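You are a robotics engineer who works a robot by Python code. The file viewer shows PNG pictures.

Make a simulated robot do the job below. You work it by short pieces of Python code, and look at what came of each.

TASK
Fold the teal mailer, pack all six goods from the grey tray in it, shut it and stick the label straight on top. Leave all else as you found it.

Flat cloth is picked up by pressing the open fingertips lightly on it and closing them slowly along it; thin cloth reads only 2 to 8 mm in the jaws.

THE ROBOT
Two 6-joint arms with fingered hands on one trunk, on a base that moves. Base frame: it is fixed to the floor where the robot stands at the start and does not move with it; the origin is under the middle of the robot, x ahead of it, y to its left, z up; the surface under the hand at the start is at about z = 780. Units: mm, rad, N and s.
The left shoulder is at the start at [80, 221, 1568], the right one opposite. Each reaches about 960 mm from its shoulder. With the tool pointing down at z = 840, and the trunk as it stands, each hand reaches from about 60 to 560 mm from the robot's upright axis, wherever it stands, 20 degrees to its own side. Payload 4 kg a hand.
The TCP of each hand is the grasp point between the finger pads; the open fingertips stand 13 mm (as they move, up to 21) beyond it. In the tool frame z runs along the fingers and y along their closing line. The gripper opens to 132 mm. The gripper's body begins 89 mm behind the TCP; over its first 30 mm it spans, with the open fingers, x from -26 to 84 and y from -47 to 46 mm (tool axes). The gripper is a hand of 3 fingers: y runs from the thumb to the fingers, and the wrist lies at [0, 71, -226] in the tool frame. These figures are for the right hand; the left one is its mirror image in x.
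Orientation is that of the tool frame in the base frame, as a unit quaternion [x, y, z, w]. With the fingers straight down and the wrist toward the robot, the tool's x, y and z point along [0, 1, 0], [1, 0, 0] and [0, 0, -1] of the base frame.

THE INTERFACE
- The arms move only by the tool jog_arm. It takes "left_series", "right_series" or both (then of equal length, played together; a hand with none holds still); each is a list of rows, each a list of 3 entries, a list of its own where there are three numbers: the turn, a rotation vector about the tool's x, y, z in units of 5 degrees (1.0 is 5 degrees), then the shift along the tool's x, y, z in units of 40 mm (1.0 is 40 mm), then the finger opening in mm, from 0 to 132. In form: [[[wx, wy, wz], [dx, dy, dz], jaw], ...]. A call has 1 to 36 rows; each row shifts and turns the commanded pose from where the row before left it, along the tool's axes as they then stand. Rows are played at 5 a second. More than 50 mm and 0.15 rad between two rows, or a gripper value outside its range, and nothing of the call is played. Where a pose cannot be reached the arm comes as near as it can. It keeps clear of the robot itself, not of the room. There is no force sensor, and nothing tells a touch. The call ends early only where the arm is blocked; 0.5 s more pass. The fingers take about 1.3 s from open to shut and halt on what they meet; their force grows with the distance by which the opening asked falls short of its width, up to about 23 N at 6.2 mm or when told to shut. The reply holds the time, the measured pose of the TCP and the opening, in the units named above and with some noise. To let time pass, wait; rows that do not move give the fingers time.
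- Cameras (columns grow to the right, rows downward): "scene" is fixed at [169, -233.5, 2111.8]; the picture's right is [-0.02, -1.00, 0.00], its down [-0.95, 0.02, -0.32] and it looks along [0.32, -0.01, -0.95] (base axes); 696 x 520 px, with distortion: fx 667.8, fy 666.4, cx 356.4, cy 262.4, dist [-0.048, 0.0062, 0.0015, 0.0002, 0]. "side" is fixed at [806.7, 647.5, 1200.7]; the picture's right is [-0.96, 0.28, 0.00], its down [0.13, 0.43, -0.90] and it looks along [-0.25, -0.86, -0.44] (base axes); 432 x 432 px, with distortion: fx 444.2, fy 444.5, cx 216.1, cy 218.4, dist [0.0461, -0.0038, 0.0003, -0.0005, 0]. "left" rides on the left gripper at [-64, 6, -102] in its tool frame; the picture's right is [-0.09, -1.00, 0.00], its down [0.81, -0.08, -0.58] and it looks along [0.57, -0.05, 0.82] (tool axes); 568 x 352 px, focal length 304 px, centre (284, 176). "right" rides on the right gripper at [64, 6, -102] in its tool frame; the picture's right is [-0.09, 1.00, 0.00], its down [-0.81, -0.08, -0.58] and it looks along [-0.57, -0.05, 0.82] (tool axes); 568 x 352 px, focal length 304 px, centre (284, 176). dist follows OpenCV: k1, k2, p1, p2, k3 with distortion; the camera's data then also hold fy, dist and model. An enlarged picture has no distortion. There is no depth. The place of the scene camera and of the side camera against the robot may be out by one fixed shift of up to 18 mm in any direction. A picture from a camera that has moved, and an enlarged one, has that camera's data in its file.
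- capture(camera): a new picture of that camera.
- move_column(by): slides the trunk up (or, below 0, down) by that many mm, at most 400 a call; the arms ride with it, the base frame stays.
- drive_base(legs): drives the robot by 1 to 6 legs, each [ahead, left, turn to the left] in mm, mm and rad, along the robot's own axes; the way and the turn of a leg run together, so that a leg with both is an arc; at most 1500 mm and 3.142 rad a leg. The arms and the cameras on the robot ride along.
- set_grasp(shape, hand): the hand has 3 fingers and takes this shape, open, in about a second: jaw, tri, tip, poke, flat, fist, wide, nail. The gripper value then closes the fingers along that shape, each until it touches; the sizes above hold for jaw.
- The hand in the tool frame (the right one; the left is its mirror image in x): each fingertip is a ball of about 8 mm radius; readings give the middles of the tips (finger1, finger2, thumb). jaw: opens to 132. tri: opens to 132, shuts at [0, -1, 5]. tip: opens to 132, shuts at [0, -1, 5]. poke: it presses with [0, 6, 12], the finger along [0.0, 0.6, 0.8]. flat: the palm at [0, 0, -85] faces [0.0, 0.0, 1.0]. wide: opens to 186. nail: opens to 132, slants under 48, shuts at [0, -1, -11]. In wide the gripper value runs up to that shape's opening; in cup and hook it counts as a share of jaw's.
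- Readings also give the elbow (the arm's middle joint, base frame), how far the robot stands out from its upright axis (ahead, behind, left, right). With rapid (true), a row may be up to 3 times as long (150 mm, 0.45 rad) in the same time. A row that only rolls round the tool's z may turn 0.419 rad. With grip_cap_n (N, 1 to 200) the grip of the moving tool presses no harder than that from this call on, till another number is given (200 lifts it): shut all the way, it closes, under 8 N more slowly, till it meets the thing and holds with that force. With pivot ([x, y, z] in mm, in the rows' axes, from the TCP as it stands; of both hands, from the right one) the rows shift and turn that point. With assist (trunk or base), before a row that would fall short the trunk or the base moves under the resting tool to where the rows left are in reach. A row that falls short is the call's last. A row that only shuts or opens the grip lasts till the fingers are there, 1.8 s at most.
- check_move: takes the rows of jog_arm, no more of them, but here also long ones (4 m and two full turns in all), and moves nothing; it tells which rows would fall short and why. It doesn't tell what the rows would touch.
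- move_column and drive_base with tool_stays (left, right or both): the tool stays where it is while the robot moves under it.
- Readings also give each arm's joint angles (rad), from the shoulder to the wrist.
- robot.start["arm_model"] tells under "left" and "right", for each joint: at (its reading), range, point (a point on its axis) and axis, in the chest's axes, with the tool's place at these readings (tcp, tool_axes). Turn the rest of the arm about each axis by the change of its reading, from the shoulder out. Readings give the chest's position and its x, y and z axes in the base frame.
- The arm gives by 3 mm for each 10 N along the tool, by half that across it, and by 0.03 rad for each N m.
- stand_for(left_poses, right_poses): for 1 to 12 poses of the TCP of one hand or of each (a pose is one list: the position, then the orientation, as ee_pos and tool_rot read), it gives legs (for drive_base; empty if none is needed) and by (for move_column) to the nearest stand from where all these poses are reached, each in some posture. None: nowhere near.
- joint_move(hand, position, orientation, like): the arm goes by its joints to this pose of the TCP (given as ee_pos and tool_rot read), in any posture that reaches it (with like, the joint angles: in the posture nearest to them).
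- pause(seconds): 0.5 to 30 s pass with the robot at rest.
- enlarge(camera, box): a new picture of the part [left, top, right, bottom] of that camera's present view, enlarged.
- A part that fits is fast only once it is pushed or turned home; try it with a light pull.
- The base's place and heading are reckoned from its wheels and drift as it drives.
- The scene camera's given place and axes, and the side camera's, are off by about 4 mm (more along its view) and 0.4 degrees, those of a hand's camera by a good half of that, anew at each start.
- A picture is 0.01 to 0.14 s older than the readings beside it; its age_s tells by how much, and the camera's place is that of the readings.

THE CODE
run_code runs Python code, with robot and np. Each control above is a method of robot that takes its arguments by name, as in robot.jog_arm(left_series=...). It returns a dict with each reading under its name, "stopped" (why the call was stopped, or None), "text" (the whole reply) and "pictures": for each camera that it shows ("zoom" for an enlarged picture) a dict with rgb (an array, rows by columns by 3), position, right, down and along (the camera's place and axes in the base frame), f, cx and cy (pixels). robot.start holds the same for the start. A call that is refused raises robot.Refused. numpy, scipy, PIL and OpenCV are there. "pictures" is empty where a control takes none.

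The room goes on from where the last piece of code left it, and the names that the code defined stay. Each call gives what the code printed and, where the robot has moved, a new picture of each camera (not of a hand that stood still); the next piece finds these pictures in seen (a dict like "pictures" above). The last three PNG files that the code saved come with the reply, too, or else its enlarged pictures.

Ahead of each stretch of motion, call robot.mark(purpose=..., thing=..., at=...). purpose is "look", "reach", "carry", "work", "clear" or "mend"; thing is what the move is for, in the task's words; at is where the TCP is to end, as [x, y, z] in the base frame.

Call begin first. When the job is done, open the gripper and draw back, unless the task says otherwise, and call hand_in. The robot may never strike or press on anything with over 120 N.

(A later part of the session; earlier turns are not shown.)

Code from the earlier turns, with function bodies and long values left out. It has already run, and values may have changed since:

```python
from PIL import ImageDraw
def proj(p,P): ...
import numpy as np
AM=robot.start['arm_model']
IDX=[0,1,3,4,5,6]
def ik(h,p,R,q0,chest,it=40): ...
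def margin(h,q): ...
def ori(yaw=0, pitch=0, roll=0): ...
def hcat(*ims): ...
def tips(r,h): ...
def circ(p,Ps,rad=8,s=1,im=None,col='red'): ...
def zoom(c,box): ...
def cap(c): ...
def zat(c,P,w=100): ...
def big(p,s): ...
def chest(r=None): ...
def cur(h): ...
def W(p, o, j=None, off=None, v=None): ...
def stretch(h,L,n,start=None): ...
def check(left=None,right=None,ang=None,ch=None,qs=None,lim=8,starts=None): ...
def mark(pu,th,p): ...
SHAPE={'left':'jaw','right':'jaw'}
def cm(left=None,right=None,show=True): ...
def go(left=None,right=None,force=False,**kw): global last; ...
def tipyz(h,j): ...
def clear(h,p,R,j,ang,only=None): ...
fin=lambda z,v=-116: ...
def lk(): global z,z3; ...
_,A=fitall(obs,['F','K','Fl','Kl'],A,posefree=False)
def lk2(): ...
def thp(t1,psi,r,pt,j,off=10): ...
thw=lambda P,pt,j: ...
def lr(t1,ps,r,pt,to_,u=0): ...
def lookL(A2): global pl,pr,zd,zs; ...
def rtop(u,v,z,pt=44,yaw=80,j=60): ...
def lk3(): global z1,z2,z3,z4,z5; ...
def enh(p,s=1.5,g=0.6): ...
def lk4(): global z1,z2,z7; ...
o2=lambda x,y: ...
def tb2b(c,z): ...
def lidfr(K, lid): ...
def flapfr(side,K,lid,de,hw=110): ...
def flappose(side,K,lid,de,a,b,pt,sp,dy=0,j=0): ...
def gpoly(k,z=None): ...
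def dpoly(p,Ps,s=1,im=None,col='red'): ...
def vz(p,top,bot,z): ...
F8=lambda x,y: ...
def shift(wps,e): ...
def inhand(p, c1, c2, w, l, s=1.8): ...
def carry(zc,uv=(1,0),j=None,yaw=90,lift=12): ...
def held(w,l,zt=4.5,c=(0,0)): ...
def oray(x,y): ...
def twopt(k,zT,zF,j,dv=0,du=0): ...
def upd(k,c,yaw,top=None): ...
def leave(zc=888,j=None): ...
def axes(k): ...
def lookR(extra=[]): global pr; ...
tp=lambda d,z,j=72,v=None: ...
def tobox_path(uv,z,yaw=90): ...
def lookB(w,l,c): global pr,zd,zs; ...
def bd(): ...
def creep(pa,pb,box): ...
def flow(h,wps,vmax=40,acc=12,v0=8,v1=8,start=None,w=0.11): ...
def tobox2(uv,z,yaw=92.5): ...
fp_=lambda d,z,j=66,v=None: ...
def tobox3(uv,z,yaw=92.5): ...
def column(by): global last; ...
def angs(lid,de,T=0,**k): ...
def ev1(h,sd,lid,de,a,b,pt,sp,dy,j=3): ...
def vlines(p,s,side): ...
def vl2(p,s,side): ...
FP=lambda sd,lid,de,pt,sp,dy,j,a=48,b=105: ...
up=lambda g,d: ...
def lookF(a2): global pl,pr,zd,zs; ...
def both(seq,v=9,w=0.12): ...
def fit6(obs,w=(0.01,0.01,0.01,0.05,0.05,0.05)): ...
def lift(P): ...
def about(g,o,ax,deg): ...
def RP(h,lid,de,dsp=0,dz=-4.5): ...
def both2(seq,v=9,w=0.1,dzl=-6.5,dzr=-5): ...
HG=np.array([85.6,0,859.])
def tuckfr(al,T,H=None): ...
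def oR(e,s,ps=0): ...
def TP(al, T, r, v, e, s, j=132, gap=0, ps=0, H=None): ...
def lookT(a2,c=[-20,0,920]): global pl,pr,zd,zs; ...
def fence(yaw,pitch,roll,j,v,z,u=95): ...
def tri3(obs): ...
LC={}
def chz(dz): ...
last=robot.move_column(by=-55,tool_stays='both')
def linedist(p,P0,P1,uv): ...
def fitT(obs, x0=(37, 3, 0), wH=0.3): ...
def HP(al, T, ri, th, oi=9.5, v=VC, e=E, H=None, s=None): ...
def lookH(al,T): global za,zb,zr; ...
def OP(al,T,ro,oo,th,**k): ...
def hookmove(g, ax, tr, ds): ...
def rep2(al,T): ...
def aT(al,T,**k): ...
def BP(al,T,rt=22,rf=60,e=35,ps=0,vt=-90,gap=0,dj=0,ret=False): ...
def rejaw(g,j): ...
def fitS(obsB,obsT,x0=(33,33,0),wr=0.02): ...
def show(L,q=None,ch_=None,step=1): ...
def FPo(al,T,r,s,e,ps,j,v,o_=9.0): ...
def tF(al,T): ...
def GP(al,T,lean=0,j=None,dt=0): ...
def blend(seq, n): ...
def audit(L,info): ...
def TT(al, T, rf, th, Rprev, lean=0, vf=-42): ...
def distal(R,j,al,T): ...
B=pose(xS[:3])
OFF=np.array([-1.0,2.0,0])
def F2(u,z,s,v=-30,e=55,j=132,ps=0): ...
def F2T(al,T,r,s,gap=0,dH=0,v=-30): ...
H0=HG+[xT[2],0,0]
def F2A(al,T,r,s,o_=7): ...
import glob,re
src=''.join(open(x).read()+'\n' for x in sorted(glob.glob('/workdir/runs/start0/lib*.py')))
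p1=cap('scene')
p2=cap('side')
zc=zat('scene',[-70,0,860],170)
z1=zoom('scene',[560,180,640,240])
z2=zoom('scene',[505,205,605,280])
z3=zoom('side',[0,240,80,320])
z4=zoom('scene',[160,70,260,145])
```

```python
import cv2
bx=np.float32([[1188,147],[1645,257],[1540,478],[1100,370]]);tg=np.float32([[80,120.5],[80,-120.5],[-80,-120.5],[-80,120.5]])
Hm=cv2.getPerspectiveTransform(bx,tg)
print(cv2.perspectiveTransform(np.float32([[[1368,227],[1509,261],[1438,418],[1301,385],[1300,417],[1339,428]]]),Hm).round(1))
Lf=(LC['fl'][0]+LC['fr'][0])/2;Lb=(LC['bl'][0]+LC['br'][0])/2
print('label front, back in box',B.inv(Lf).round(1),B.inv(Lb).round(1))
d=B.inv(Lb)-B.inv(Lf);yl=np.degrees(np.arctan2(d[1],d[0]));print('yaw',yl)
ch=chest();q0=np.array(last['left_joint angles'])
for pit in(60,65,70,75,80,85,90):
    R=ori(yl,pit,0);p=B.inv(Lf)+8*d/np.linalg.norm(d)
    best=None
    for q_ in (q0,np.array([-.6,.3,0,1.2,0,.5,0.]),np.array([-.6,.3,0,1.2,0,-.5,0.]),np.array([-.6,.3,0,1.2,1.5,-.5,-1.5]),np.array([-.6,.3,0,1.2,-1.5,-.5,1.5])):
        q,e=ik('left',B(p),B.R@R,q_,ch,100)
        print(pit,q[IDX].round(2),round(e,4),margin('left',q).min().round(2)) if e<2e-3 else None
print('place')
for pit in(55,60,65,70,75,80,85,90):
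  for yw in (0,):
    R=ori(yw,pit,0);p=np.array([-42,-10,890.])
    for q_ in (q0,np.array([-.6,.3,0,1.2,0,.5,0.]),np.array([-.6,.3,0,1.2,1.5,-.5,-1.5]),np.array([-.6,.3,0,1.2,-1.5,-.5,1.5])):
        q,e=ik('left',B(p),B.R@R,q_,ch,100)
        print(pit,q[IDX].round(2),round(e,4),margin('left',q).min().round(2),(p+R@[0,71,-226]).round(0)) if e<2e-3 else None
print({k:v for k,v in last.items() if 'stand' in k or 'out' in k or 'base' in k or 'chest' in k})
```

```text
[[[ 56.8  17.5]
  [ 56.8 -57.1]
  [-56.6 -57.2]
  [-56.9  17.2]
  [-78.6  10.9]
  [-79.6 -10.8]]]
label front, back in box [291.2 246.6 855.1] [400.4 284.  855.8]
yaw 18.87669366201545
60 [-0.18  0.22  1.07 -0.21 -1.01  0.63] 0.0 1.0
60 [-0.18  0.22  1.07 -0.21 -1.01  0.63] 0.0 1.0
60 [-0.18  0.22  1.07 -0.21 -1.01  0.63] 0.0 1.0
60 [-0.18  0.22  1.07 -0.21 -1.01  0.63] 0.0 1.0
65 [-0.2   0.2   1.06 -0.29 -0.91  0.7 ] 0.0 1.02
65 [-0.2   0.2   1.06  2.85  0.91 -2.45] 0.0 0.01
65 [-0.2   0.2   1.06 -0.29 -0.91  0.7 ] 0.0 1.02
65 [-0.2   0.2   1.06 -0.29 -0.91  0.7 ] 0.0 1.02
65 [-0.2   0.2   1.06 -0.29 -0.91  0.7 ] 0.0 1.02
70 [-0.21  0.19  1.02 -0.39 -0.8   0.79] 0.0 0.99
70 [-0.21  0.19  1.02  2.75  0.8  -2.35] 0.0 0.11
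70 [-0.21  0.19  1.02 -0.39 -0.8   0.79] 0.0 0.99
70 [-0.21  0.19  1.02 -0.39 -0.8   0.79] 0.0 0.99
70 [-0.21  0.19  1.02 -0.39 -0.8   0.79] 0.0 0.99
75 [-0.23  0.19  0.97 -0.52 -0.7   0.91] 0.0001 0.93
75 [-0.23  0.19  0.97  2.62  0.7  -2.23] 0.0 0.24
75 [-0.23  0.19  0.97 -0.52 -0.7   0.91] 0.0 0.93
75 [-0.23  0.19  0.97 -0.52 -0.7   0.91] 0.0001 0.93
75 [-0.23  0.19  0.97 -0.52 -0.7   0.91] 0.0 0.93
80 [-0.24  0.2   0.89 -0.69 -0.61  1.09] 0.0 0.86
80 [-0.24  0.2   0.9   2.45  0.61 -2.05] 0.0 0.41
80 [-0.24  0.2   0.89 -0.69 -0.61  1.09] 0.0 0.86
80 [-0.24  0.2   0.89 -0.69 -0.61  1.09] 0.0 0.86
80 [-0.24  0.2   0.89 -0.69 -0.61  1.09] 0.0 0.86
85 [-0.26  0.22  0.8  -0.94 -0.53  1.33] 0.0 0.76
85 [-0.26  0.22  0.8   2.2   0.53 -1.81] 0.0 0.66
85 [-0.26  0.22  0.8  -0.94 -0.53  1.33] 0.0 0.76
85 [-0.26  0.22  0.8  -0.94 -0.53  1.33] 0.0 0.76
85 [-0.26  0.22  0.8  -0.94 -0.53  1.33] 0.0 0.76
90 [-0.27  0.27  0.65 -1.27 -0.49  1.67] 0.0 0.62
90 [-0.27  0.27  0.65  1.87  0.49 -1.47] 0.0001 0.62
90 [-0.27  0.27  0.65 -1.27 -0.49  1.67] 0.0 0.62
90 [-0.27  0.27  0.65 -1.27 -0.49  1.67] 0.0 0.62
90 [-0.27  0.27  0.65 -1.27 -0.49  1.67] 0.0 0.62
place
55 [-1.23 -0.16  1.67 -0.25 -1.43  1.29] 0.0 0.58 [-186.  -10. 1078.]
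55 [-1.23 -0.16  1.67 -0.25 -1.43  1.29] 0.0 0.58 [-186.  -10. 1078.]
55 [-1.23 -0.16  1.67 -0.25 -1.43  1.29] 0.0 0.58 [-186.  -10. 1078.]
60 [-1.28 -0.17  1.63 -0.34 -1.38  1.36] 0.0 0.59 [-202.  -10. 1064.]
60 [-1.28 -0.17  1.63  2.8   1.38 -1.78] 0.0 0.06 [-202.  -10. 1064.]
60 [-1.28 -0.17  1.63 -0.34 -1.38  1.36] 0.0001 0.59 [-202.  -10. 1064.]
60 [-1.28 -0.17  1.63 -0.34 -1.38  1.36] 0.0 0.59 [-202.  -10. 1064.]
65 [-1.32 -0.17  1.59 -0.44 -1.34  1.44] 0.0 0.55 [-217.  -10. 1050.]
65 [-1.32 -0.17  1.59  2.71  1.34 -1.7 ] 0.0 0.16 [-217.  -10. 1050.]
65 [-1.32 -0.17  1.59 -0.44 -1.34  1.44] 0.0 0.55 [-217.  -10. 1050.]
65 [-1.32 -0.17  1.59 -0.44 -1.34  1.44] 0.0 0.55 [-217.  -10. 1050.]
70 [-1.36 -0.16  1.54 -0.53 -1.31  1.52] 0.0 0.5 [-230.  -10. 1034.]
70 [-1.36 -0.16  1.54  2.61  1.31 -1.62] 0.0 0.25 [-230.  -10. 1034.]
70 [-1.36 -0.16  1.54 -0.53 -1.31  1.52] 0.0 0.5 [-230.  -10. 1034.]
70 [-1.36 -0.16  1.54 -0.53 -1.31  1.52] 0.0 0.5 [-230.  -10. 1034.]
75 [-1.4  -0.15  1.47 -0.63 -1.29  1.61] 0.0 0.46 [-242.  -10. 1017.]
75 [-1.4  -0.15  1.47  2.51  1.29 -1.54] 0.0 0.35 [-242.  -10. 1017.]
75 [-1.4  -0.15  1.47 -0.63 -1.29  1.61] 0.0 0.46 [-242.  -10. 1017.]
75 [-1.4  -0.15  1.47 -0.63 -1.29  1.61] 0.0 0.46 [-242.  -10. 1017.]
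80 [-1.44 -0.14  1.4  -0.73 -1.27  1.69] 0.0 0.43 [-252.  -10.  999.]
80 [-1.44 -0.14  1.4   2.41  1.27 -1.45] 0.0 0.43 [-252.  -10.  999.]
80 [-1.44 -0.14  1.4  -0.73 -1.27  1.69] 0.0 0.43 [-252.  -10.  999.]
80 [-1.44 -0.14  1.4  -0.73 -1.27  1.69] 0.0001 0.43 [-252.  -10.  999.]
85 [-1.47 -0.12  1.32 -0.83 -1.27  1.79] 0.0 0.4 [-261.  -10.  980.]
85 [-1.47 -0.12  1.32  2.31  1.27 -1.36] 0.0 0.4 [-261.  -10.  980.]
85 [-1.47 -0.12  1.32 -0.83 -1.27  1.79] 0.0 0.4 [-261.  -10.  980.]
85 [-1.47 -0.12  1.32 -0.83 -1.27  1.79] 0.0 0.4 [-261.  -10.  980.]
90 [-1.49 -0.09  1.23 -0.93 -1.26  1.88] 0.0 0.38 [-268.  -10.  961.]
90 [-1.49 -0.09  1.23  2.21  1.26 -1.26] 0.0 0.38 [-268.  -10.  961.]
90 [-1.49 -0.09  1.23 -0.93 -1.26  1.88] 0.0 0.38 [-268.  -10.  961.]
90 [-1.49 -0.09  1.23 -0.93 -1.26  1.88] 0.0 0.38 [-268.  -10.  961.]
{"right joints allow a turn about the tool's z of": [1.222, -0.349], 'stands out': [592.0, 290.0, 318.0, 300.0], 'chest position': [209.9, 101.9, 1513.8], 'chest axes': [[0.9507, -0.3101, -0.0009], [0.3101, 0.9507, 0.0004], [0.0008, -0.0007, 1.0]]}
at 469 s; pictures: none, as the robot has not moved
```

```python
def F1(u,z,s,v=-30,e=65,j=132,ps=0): return W(np.array([u,v,z])+OFF,oR(e,s,ps),j,[12,j/2+8,5])
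def lidpt(al,r,gap=0):
    a=np.radians(al);return HG+r*np.array([-np.cos(a),0,np.sin(a)])+(9.5+gap)*np.array([np.sin(a),0,np.cos(a)])
P=lidpt(23,140,9)
Ra=flow('right',[F2(-86,880,30,-31,56),F2(-85,915,20,-31,59),F2(-62,943,11,-30,62),F1(P[0]-10,P[2]+8,5,-30,64),F1(P[0],P[2],4,-30,65)],vmax=26,acc=7,v0=6,v1=8)
Rb=flow('right',[F1(*lidpt(al,140)[[0,2]],4*al/23) for al in(22,16,10,5,0)],vmax=11,acc=3,v0=6,v1=3,start=Ra[-1])
Ld=(B.inv(Lb)-B.inv(Lf));Ld[2]=0;Ld/=np.linalg.norm(Ld);Lp=B.inv(Lf)
pL,RL,jL=cur('left')
RP=ori(yl,80,0)
La=flow('left',[(pL+[13,0,10],RL,88),W([140,40,893],(-62,28,-8),72)],vmax=32,acc=8,v0=6,v1=20)
Lb_=flow('left',[W([195,150,893],(-18,54,0),52),W(Lp-62*Ld+[0,0,12],(14,76,0),40),W(Lp-24*Ld+[0,0,1],RP,36,[0,0,5])],vmax=40,acc=10,v0=20,v1=8,start=La[-1],w=0.13)
print(len(Ra),len(Rb),len(La),len(Lb_))
n=max(len(Ra),len(La));Ra=stretch('right',Ra,n);La=stretch('left',La,n)
q=check(La,Ra,ang=aT(22.5,90),lim=10);cm(La,Ra)
check(Lb_,Rb,ang=lambda i:aT(max(0,22-22*i/len(Rb)),88),qs=q,lim=25)
show(Ra+Rb,step=2)
print(SHAPE,last['left_fingertips'],[np.round(tipyz('left',j),1) for j in(0,10,20,36,60,90)])
```

```text
9 9 8 16
rows 9 margins {'left': (np.float64(0.19), 'j6', 8), 'right': (np.float64(0.4), 'j6', 8)} max dq {'left': np.float64(0.1), 'right': np.float64(0.23)}
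   left/f1tip/K (6.1, 0); left/f1d/K (8.0, 0); left/thtip/K (7.7, 0); left/thd/K (8.6, 0); left/f1tip/lid (9.1, 0); left/f1d/lid (8.0, 0); right/thtip/table (5.1, 0); right/f2tip/F (3.7, 0); right/f1tip/T (6.5, 0); right/f2tip/T (-7.6, 0); right/f2d/T (-1.9, 0); right/f2m/T (8.2, 0); hands ((106.9), 'cam', 'f2tip', 7)
check_move: every row is in reach
rows 16 margins {'left': (np.float64(0.21), 'j6', 0), 'right': (np.float64(0.41), 'j6', 0)} max dq {'left': np.float64(0.2), 'right': np.float64(0.03)}
   right/f1tip/lid (-8.9, 7); right/f1d/lid (-1.7, 6); right/f2tip/lid (-6.8, 7); right/f2d/lid (1.3, 7); right/f1tip/T (5.8, 7); right/f1d/T (6.5, 6); hands ((113.9), 'cam', 'f2tip', 0); right/f1m/lid (14.4, 6); right/f1m/T (16.9, 6); right/f2m/lid (17.5, 7); right/f1tip/F (16.8, 8); right/thtip/table (17.5, 15); right/f1d/F (20.8, 15); left/thd/table (19.5, 15)
   [-70. -92. 833.] j132 wrist [-188. -162. 1026.] [ 0.07 -0.64  1.82 -0.07 -0.63 -1.6 ]  m0.52
   [-83. -94. 856.] j132 wrist [-183. -157. 1061.] [ 0.01 -0.67  1.94 -0.14 -0.83 -1.52]  m0.49
   [-79. -95. 901.] j132 wrist [-139. -144. 1125.] [-0.08 -0.6   2.11 -0.21 -1.27 -1.46]  m0.46
   [-42. -96. 912.] j132 wrist [ -69. -134. 1144.] [-0.11 -0.41  2.06 -0.24 -1.55 -1.49]  m0.45
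   [-23. -97. 905.] j132 wrist [ -40. -128. 1139.] [-0.12 -0.33  1.98 -0.27 -1.61 -1.49]  m0.40
   [-28. -97. 893.] j132 wrist [ -44. -128. 1127.] [-0.12 -0.34  1.96 -0.27 -1.58 -1.48]  m0.43
   [-36. -97. 876.] j132 wrist [ -46. -128. 1110.] [-0.12 -0.34  1.91 -0.26 -1.55 -1.47]  m0.45
   [-41. -97. 857.] j132 wrist [ -45. -128. 1092.] [-0.12 -0.33  1.85 -0.26 -1.53 -1.46]  m0.48
   [-43. -97. 844.] j132 wrist [ -44. -128. 1079.] [-0.12 -0.32  1.8  -0.26 -1.51 -1.46]  m0.50
   [-43. -97. 842.] j132 wrist [ -43. -128. 1077.] [-0.12 -0.32  1.79 -0.26 -1.5  -1.46]  m0.50
{'left': 'wide', 'right': 'jaw'} [[-12.4, 52.9, 5.6], [12.0, 52.1, 6.3], [0.0, -53.2, 3.9]] [array([8., 5.]), array([13.,  5.]), array([18.,  5.]), array([26.,  5.]), array([38.,  5.]), array([53.,  5.])]
at 469 s; pictures: scene, side
```

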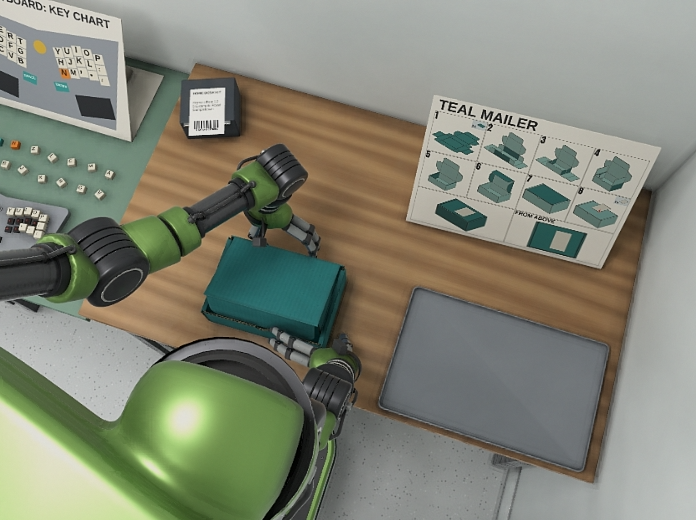

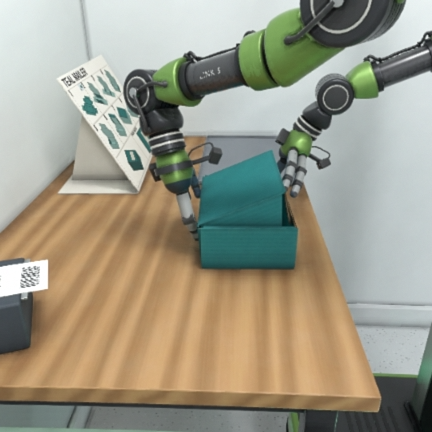

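```python
for g in Ra:
    c=clear('right',*g[:3],aT(23,91),only=['lid','T','F','R','Dr']);print({k:(round(v[0],1),v[1]) for k,v in c.items()})
ok=all(min(v[0] for k,v in clear('right',*g[:3],aT(23,91),only=['lid','T','F','R','Dr']).items())>2 for g in Ra[2:])
if ok:
    mark('reach','lid of the teal mailer',Ra[-1][0])
    go(La,Ra)
    lookH(22.5,92)
```

```text
{'F': (np.float64(3.2), 'f2tip'), 'lid': (np.float64(30.6), 'f2m'), 'Dr': (np.float64(36.4), 'f2p'), 'T': (np.float64(-7.6), 'f2tip'), 'R': (np.float64(21.6), 'thtip'), 'table': (np.float64(5.1), 'thtip')}
{'F': (np.float64(11.9), 'f2tip'), 'lid': (np.float64(33.1), 'f2m'), 'Dr': (np.float64(43.5), 'f2p'), 'T': (np.float64(1.9), 'f2tip'), 'R': (np.float64(23.2), 'thtip'), 'table': (np.float64(12.9), 'thtip')}
{'F': (np.float64(25.8), 'f2tip'), 'lid': (np.float64(28.0), 'f2d'), 'Dr': (np.float64(39.7), 'thd'), 'T': (np.float64(8.4), 'f2tip'), 'R': (np.float64(25.2), 'thtip'), 'table': (np.float64(27.6), 'thtip')}
{'F': (np.float64(30.3), 'thtip'), 'lid': (np.float64(19.3), 'f2tip'), 'Dr': (np.float64(36.0), 'thtip'), 'T': (np.float64(14.4), 'f2tip'), 'R': (np.float64(27.3), 'thtip'), 'table': (np.float64(49.1), 'thtip')}
{'F': (np.float64(32.6), 'thtip'), 'lid': (np.float64(14.0), 'f2tip'), 'Dr': (np.float64(37.6), 'thtip'), 'T': (np.float64(14.0), 'f2tip'), 'R': (np.float64(29.1), 'thtip'), 'table': (np.float64(73.5), 'thtip')}
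{'F': (np.float64(40.1), 'thtip'), 'lid': (np.float64(13.7), 'f2tip'), 'Dr': (np.float64(38.0), 'thtip'), 'T': (np.float64(13.7), 'f2tip'), 'R': (np.float64(32.5), 'thtip'), 'table': (np.float64(84.6), 'thtip')}
{'F': (np.float64(52.6), 'thtip'), 'lid': (np.float64(9.8), 'f1tip'), 'Dr': (np.float64(39.7), 'thtip'), 'T': (np.float64(9.8), 'f1tip'), 'R': (np.float64(34.2), 'thtip'), 'table': (np.float64(86.1), 'thtip')}
{'F': (np.float64(61.5), 'thtip'), 'lid': (np.float64(12.3), 'f1tip'), 'Dr': (np.float64(40.9), 'thtip'), 'T': (np.float64(13.4), 'f1tip'), 'R': (np.float64(35.1), 'thtip'), 'table': (np.float64(85.6), 'thtip')}
{'F': (np.float64(65.2), 'thtip'), 'lid': (np.float64(9.0), 'f1tip'), 'Dr': (np.float64(41.5), 'thtip'), 'T': (np.float64(14.4), 'f1tip'), 'R': (np.float64(34.6), 'thtip'), 'table': (np.float64(80.7), 'thtip')}
left p [138.4  38.3 894.5] err [-1.6 -1.7  1.5] rot err [-0.1  0.1 -0.1] w 71.9 tips [[149.6, -3.1, 911.7], [170.5, 8.5, 908.8], [117.2, 70.2, 870.1]]
right p [-22.2 -98.6 904.8] err [ 1.  -1.4 -0.1] rot err [ 0.  -0.5  0.1] w 131.4 tips [[-36.4, -29.4, 930.2], [-11.9, -29.2, 932.7], [-19.0, -164.1, 869.4]]
t 472.4 stopped None chest z 1514.3
r,o -18.9 -16.5
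r,o -29.8 -38.6
at 472 s; pictures: scene, right, left, side, a.png, b.png
```

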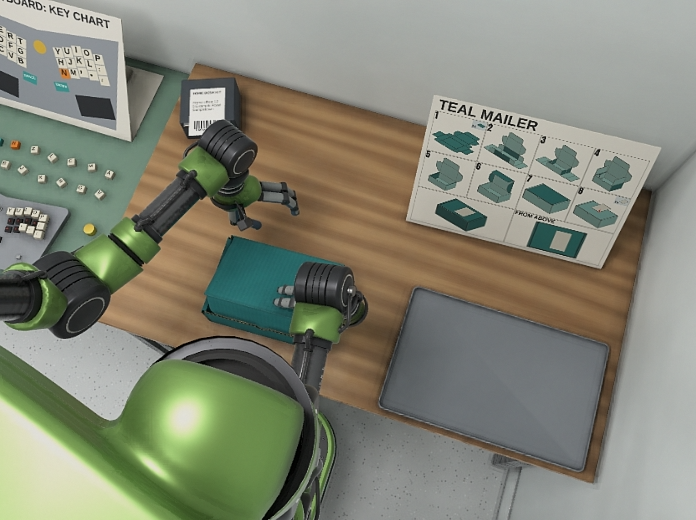

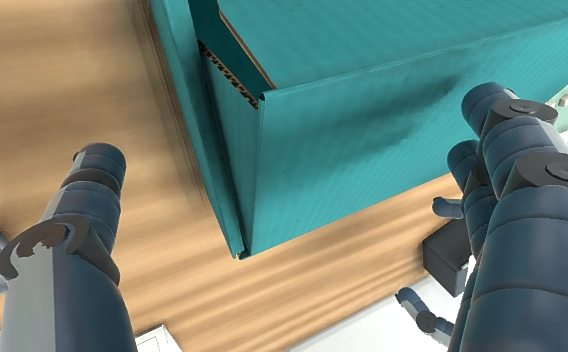

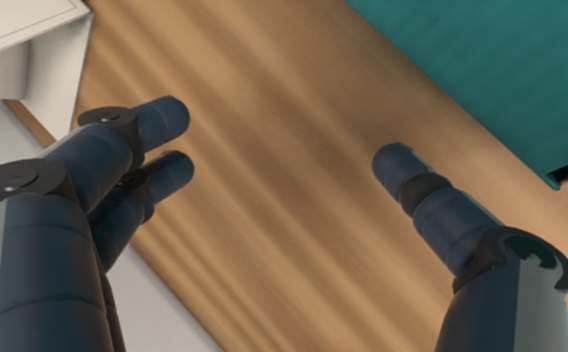

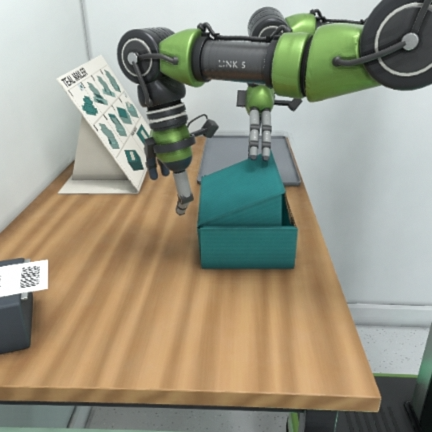

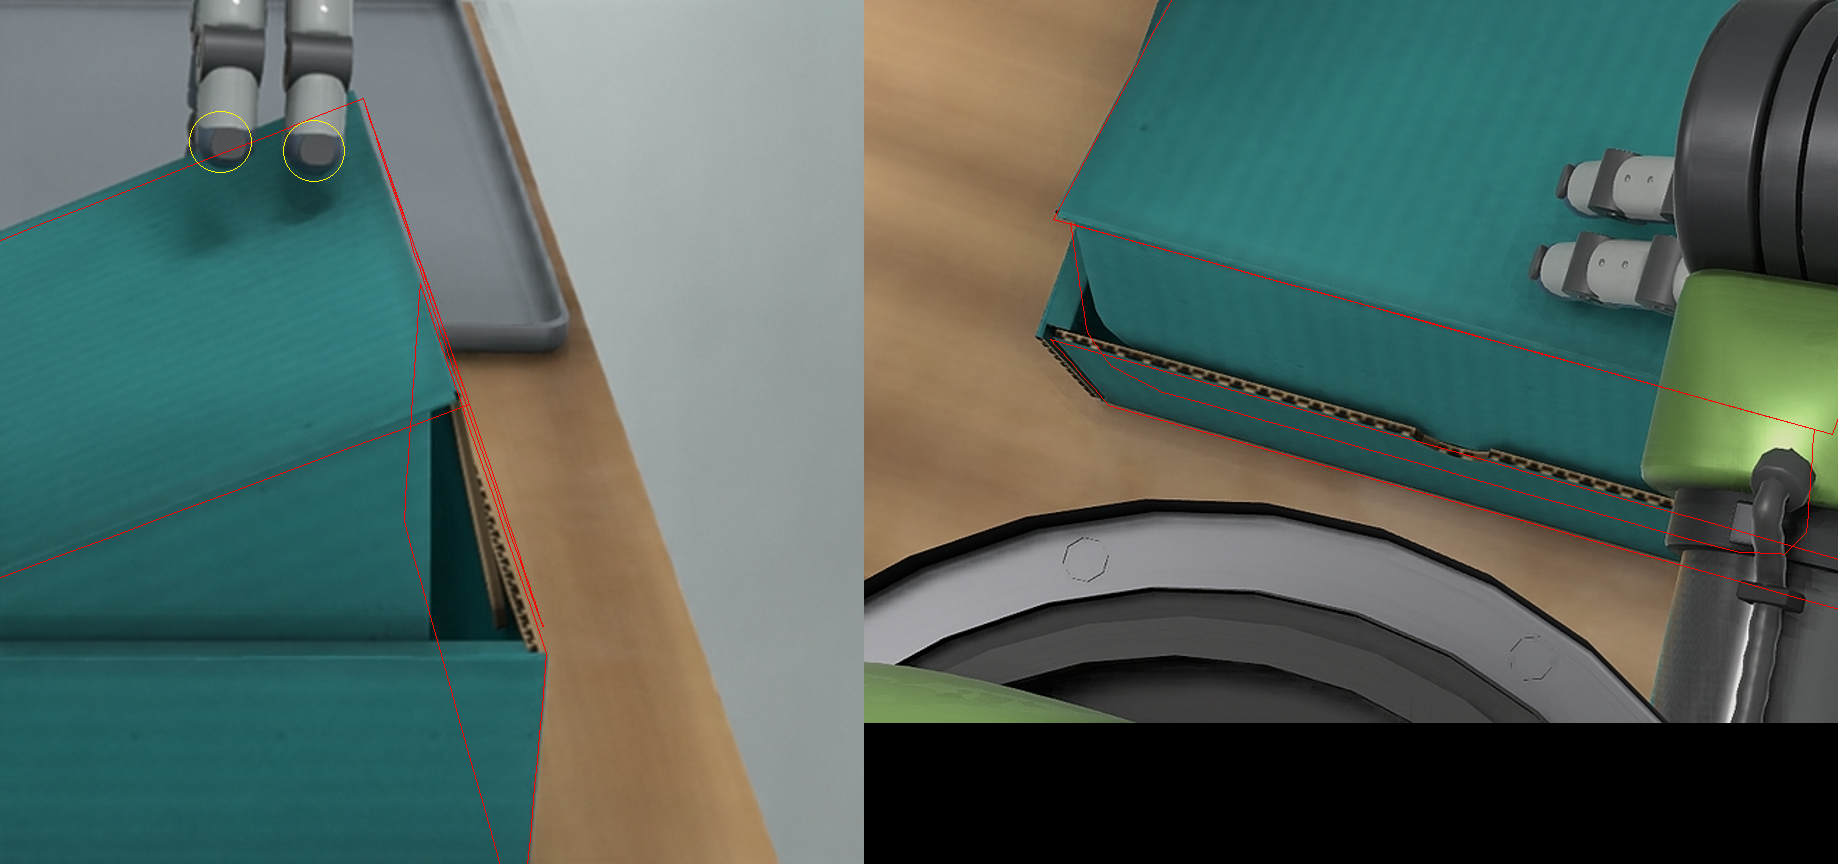

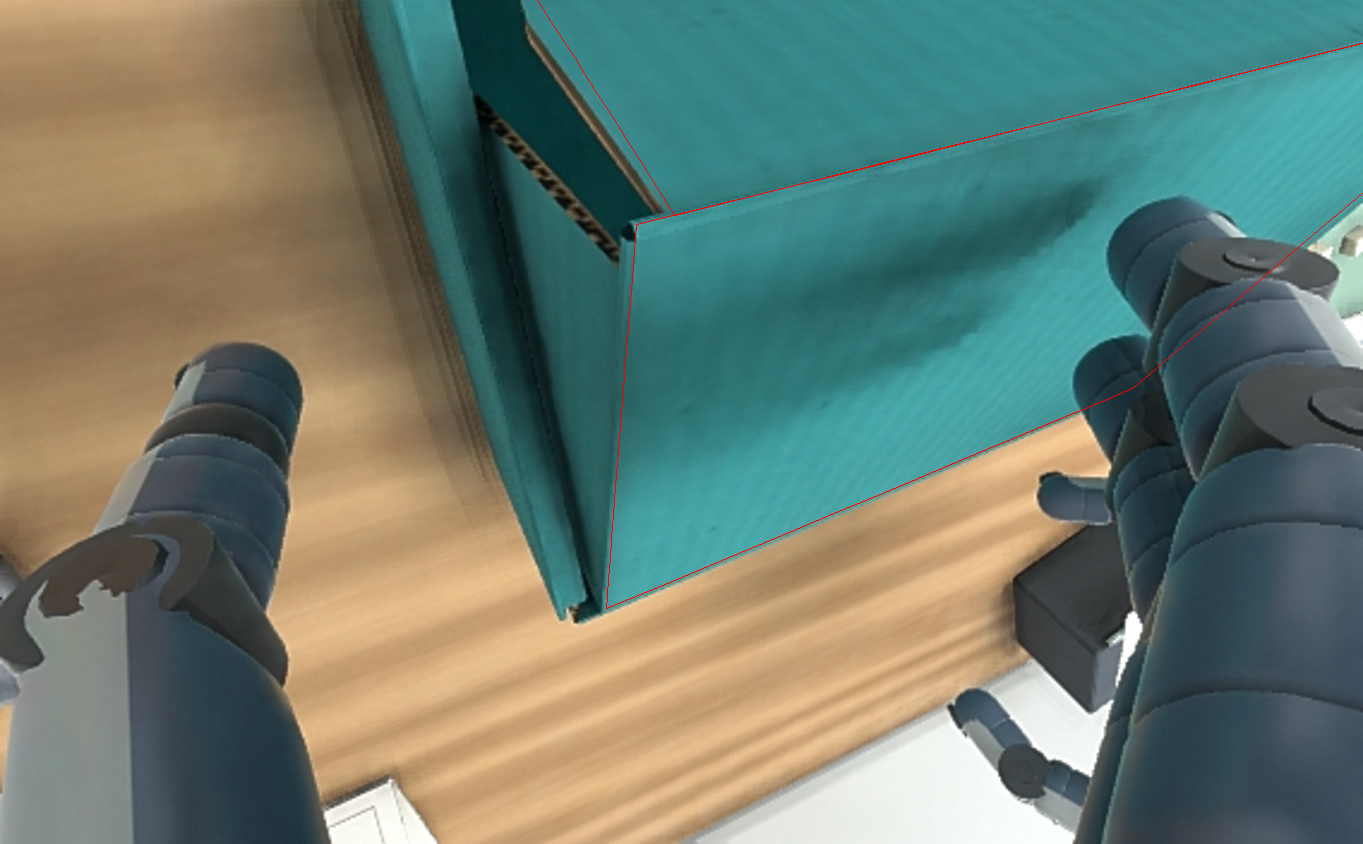

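```python
Rb=flow('right',[F1(*lidpt(al,140)[[0,2]],4*al/23) for al in(22,16,10,7)],vmax=7,acc=2,v0=5,v1=4)
n=9;Rb=stretch('right',Rb,n)
mark('work','lid of the teal mailer',Rb[-1][0])
go(Lb_[:n],Rb)
lookH(7,88)
```

```text
left p [199.1 163.2 892.3] err [-1.7 -0.6  0.4] rot err [ 0.   0.3 -0.4] w 49.6 tips [[218.4, 146.7, 916.7], [223.3, 169.6, 917.3], [184.3, 166.9, 861.3]]
right p [-39.9 -99.2 860. ] err [ 0.7 -2.1  1. ] rot err [ 0.4 -0.2 -0.2] w 131.5 tips [[-52.4, -28.7, 887.2], [-27.8, -30.1, 887.8], [-39.0, -164.5, 824.0]]
t 474.6 stopped None chest z 1513.3
r,o -11.8 -15.0
r,o -16.2 -39.2
at 475 s; pictures: scene, right, left, side, a.png, b.png
```

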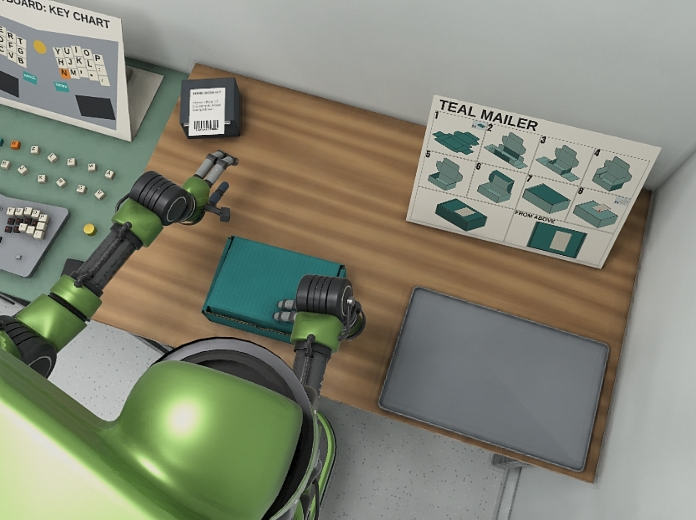

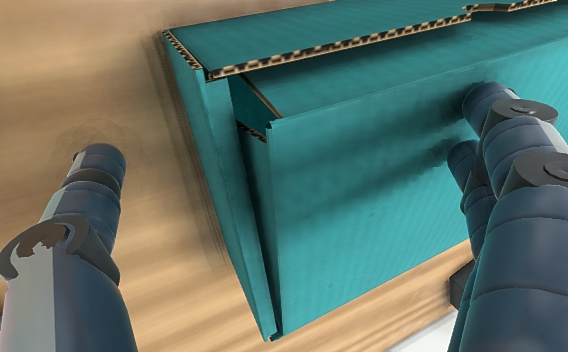

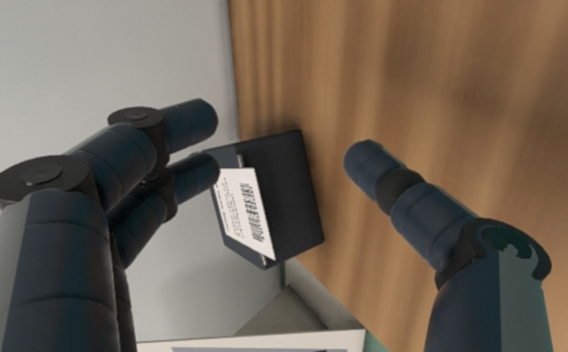

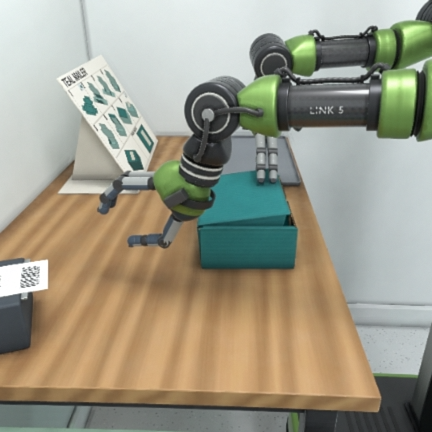

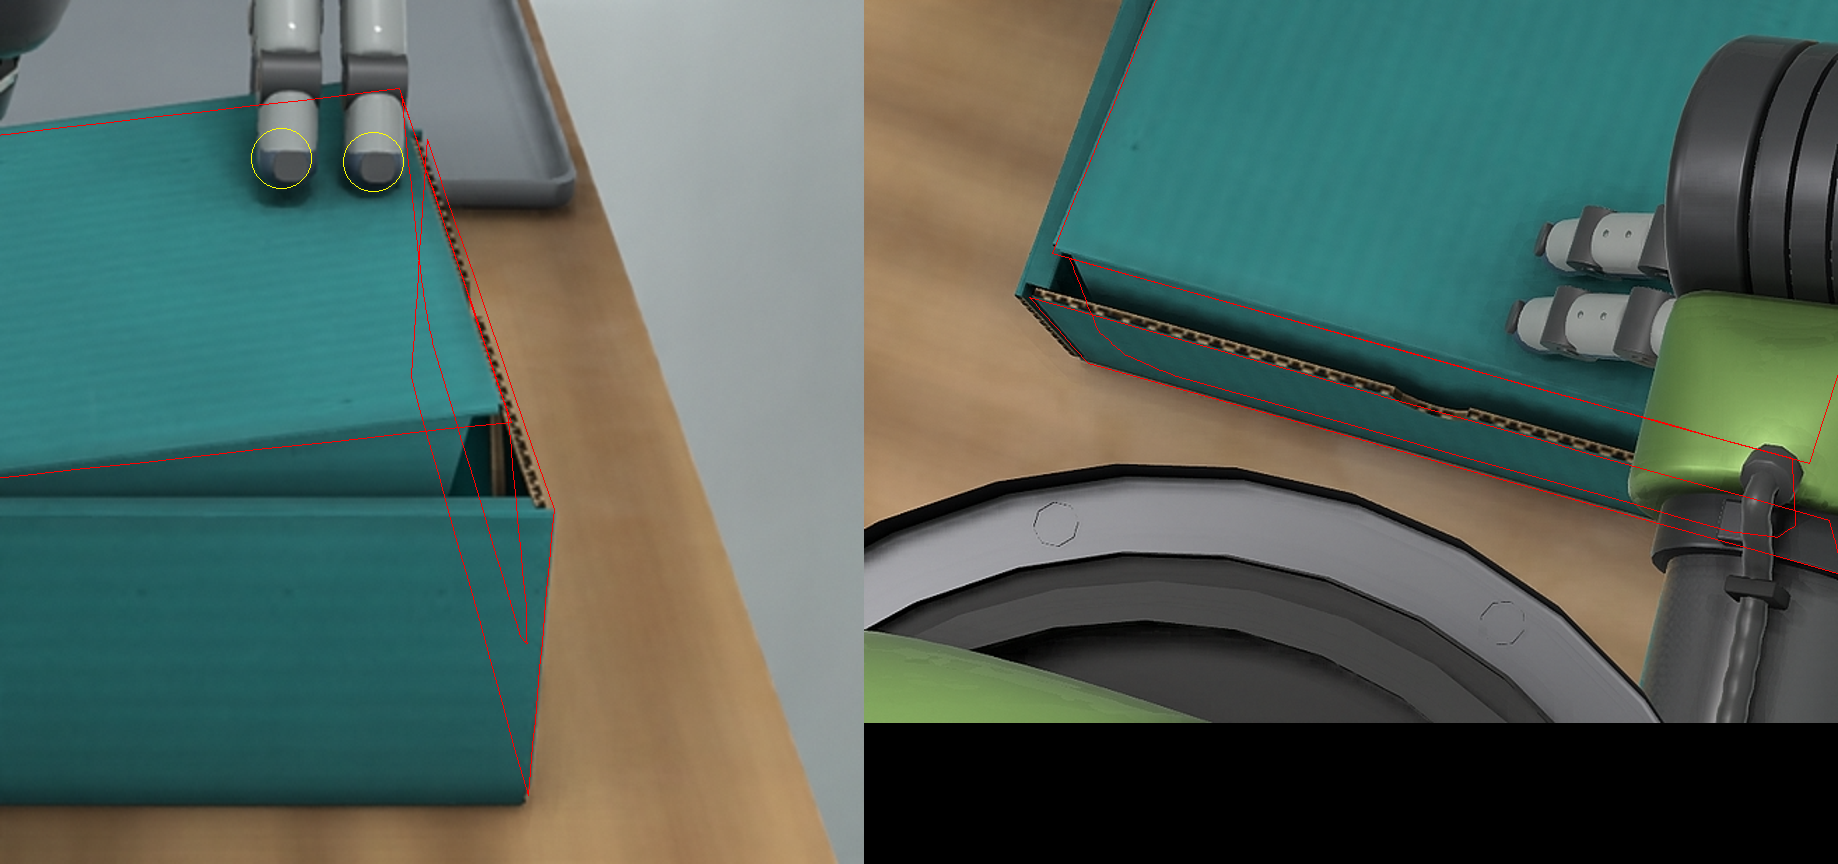

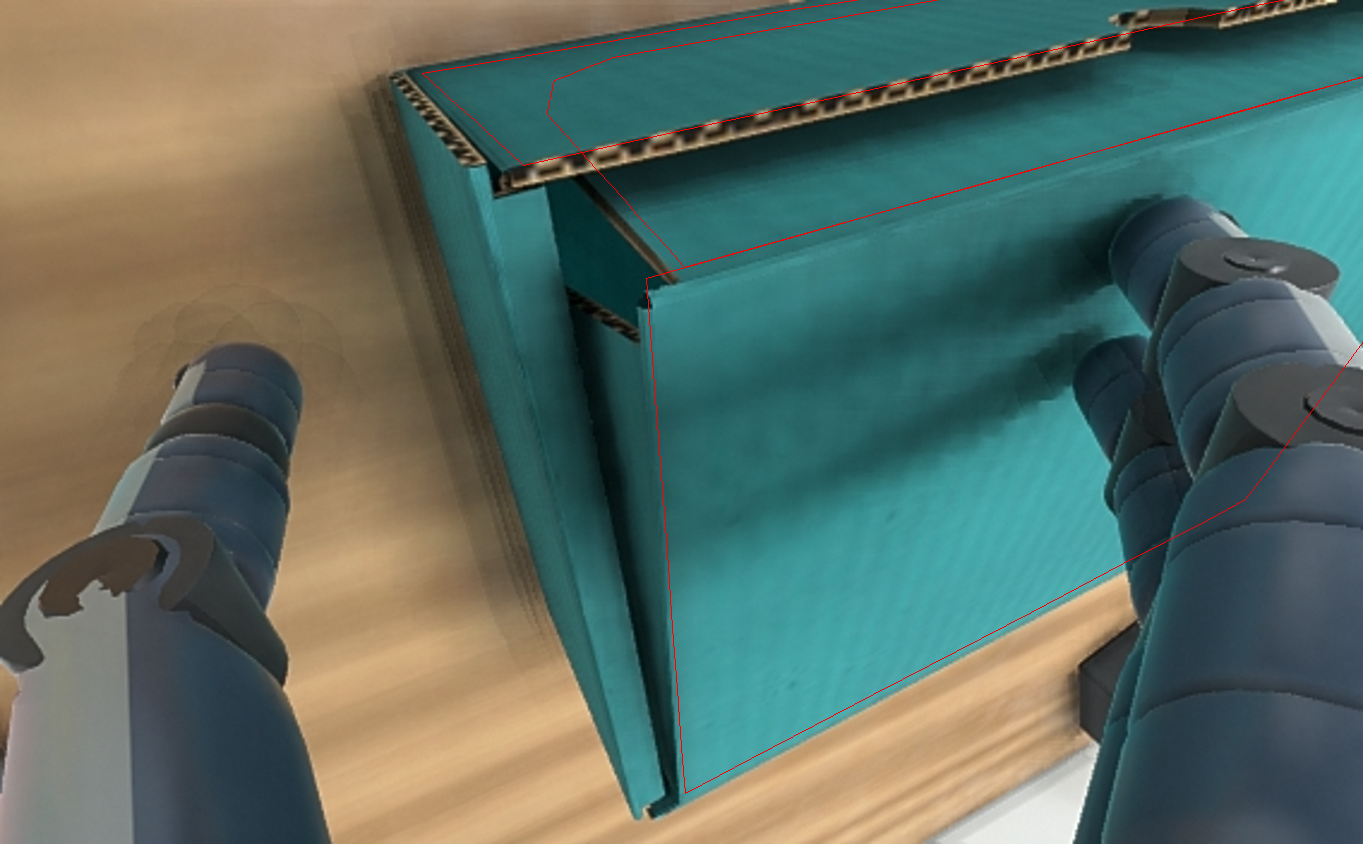

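```python
lc1=seen['left']
Rc=flow('right',[F1(*lidpt(al,140)[[0,2]],0.5) for al in(3,-1.3)],vmax=5,acc=1.2,v0=4,v1=1.5)
n=len(Lb_)-9;Rc=stretch('right',Rc,n)
mark('work','lid of the teal mailer',Rc[-1][0])
go(Lb_[9:],Rc)
lookH(0,85)
```

```text
left p [262.2 235.4 856.8] err [-1.6 -1.9 -0.2] rot err [-0.1  0.1 -0. ] w 37.6 tips [[274.4, 227.3, 883.3], [267.3, 250.1, 883.0], [261.2, 235.6, 828.8]]
right p [-42.1 -97.9 839.1] err [ 1.2 -0.7  0.4] rot err [ 0.4 -0.3 -0.3] w 131.6 tips [[-53.6, -30.0, 865.2], [-29.6, -28.7, 866.8], [-41.6, -163.2, 803.1]]
t 476.6 stopped None chest z 1513.3
r,o -7.7 -16.0
r,o -11.3 -39.9
at 477 s; pictures: scene, right, left, side, a.png, b.png
```

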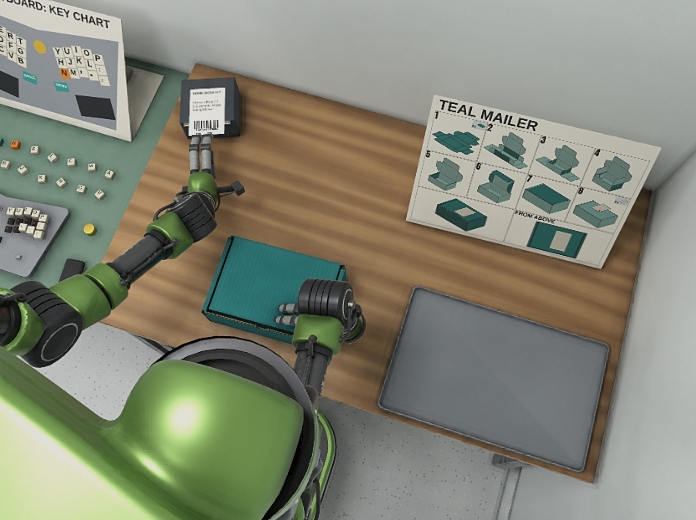

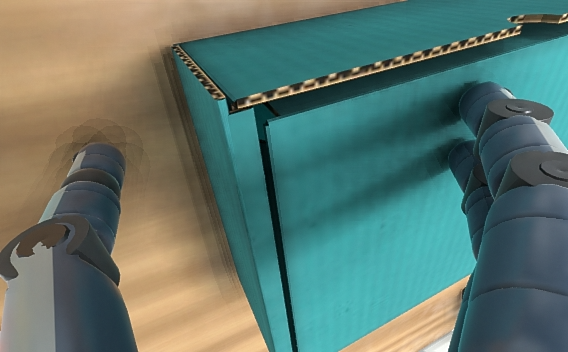

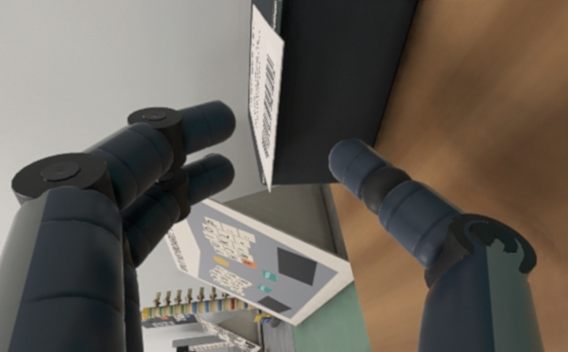

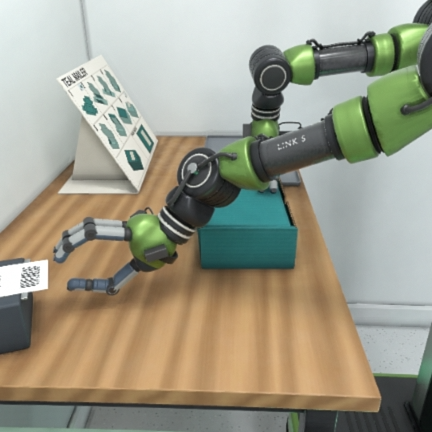

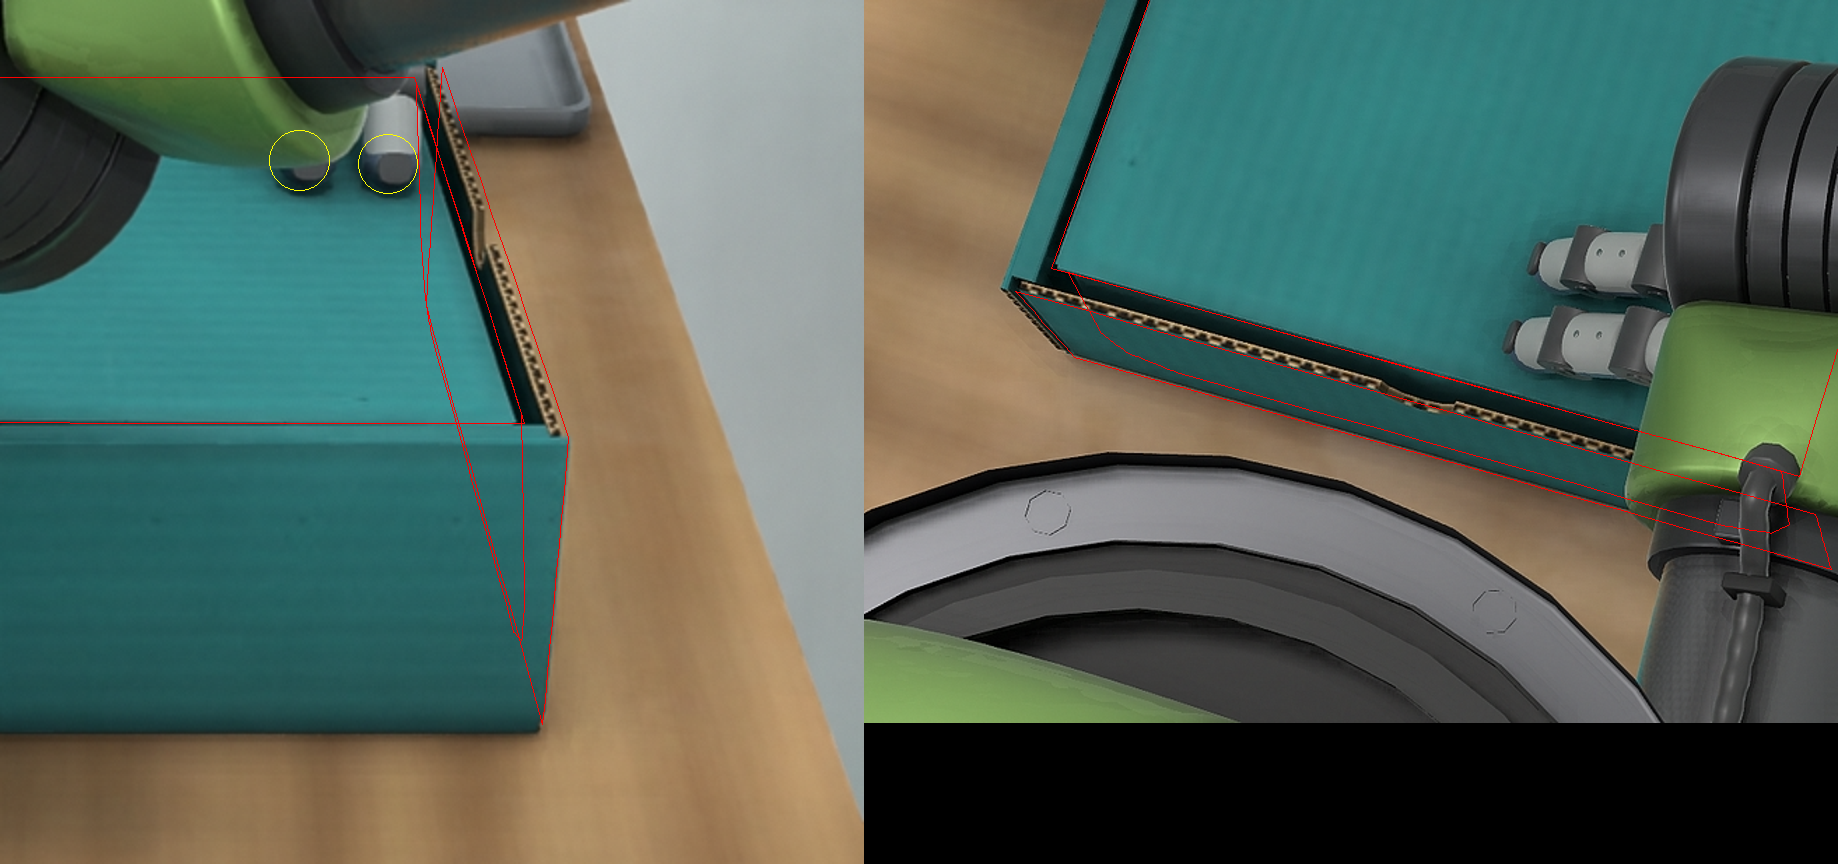

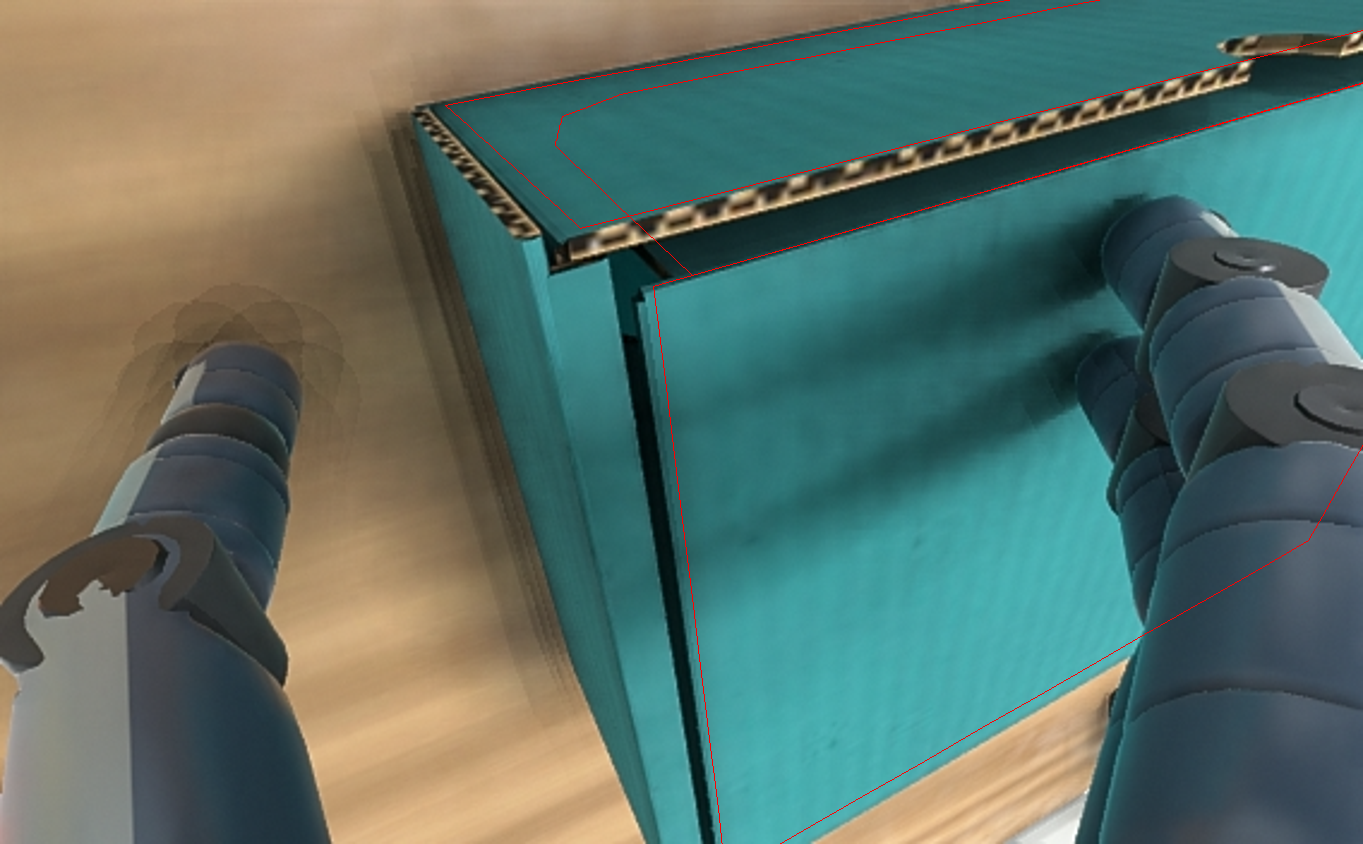

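```python
lc2=cap('left')
LCs=np.array([LC[k][0] for k in('fl','fr','br','bl')])
def drawlab(p,s,P=None,im=None,col='red'):
    P=LCs if P is None else P
    im=im or big(p,s);d=ImageDraw.Draw(im)
    for i in range(len(P)):
        Q=P[i]+np.linspace(0,1,12)[:,None]*(P[(i+1)%len(P)]-P[i]);Q=Q[(Q-p['position'])@p['along']>15]
        if len(Q)>1:d.line([tuple(x) for x in (proj(p,Q)+.5)*s],fill=col)
    return im
zl=zoom('left',[130,0,450,200])
im=drawlab(zl,2.6);circ(zl,list(tips(last,'left')),8,2.6,im,'yellow');im.save('a.png')
z3=zoom('side',[0,225,100,325]);z4=zoom('scene',[170,90,250,150])
i3=drawlab(z3,2);circ(z3,list(tips(last,'left')),8,2,i3,'yellow');i4=drawlab(z4,1.4);circ(z4,list(tips(last,'left')),8,1.4,i4,'yellow')
hcat(i3,i4).save('b.png')
drawlab(lc1,3).crop((500,350,1100,900)).resize((1200,1100)).save('c.png')
print(last['left_fingertips'])
```

```text
[[-11.6, 27.6, 4.2], [12.2, 27.5, 4.8], [0.6, -27.7, 4.0]]
at 477 s; pictures: a.png, b.png, c.png
```

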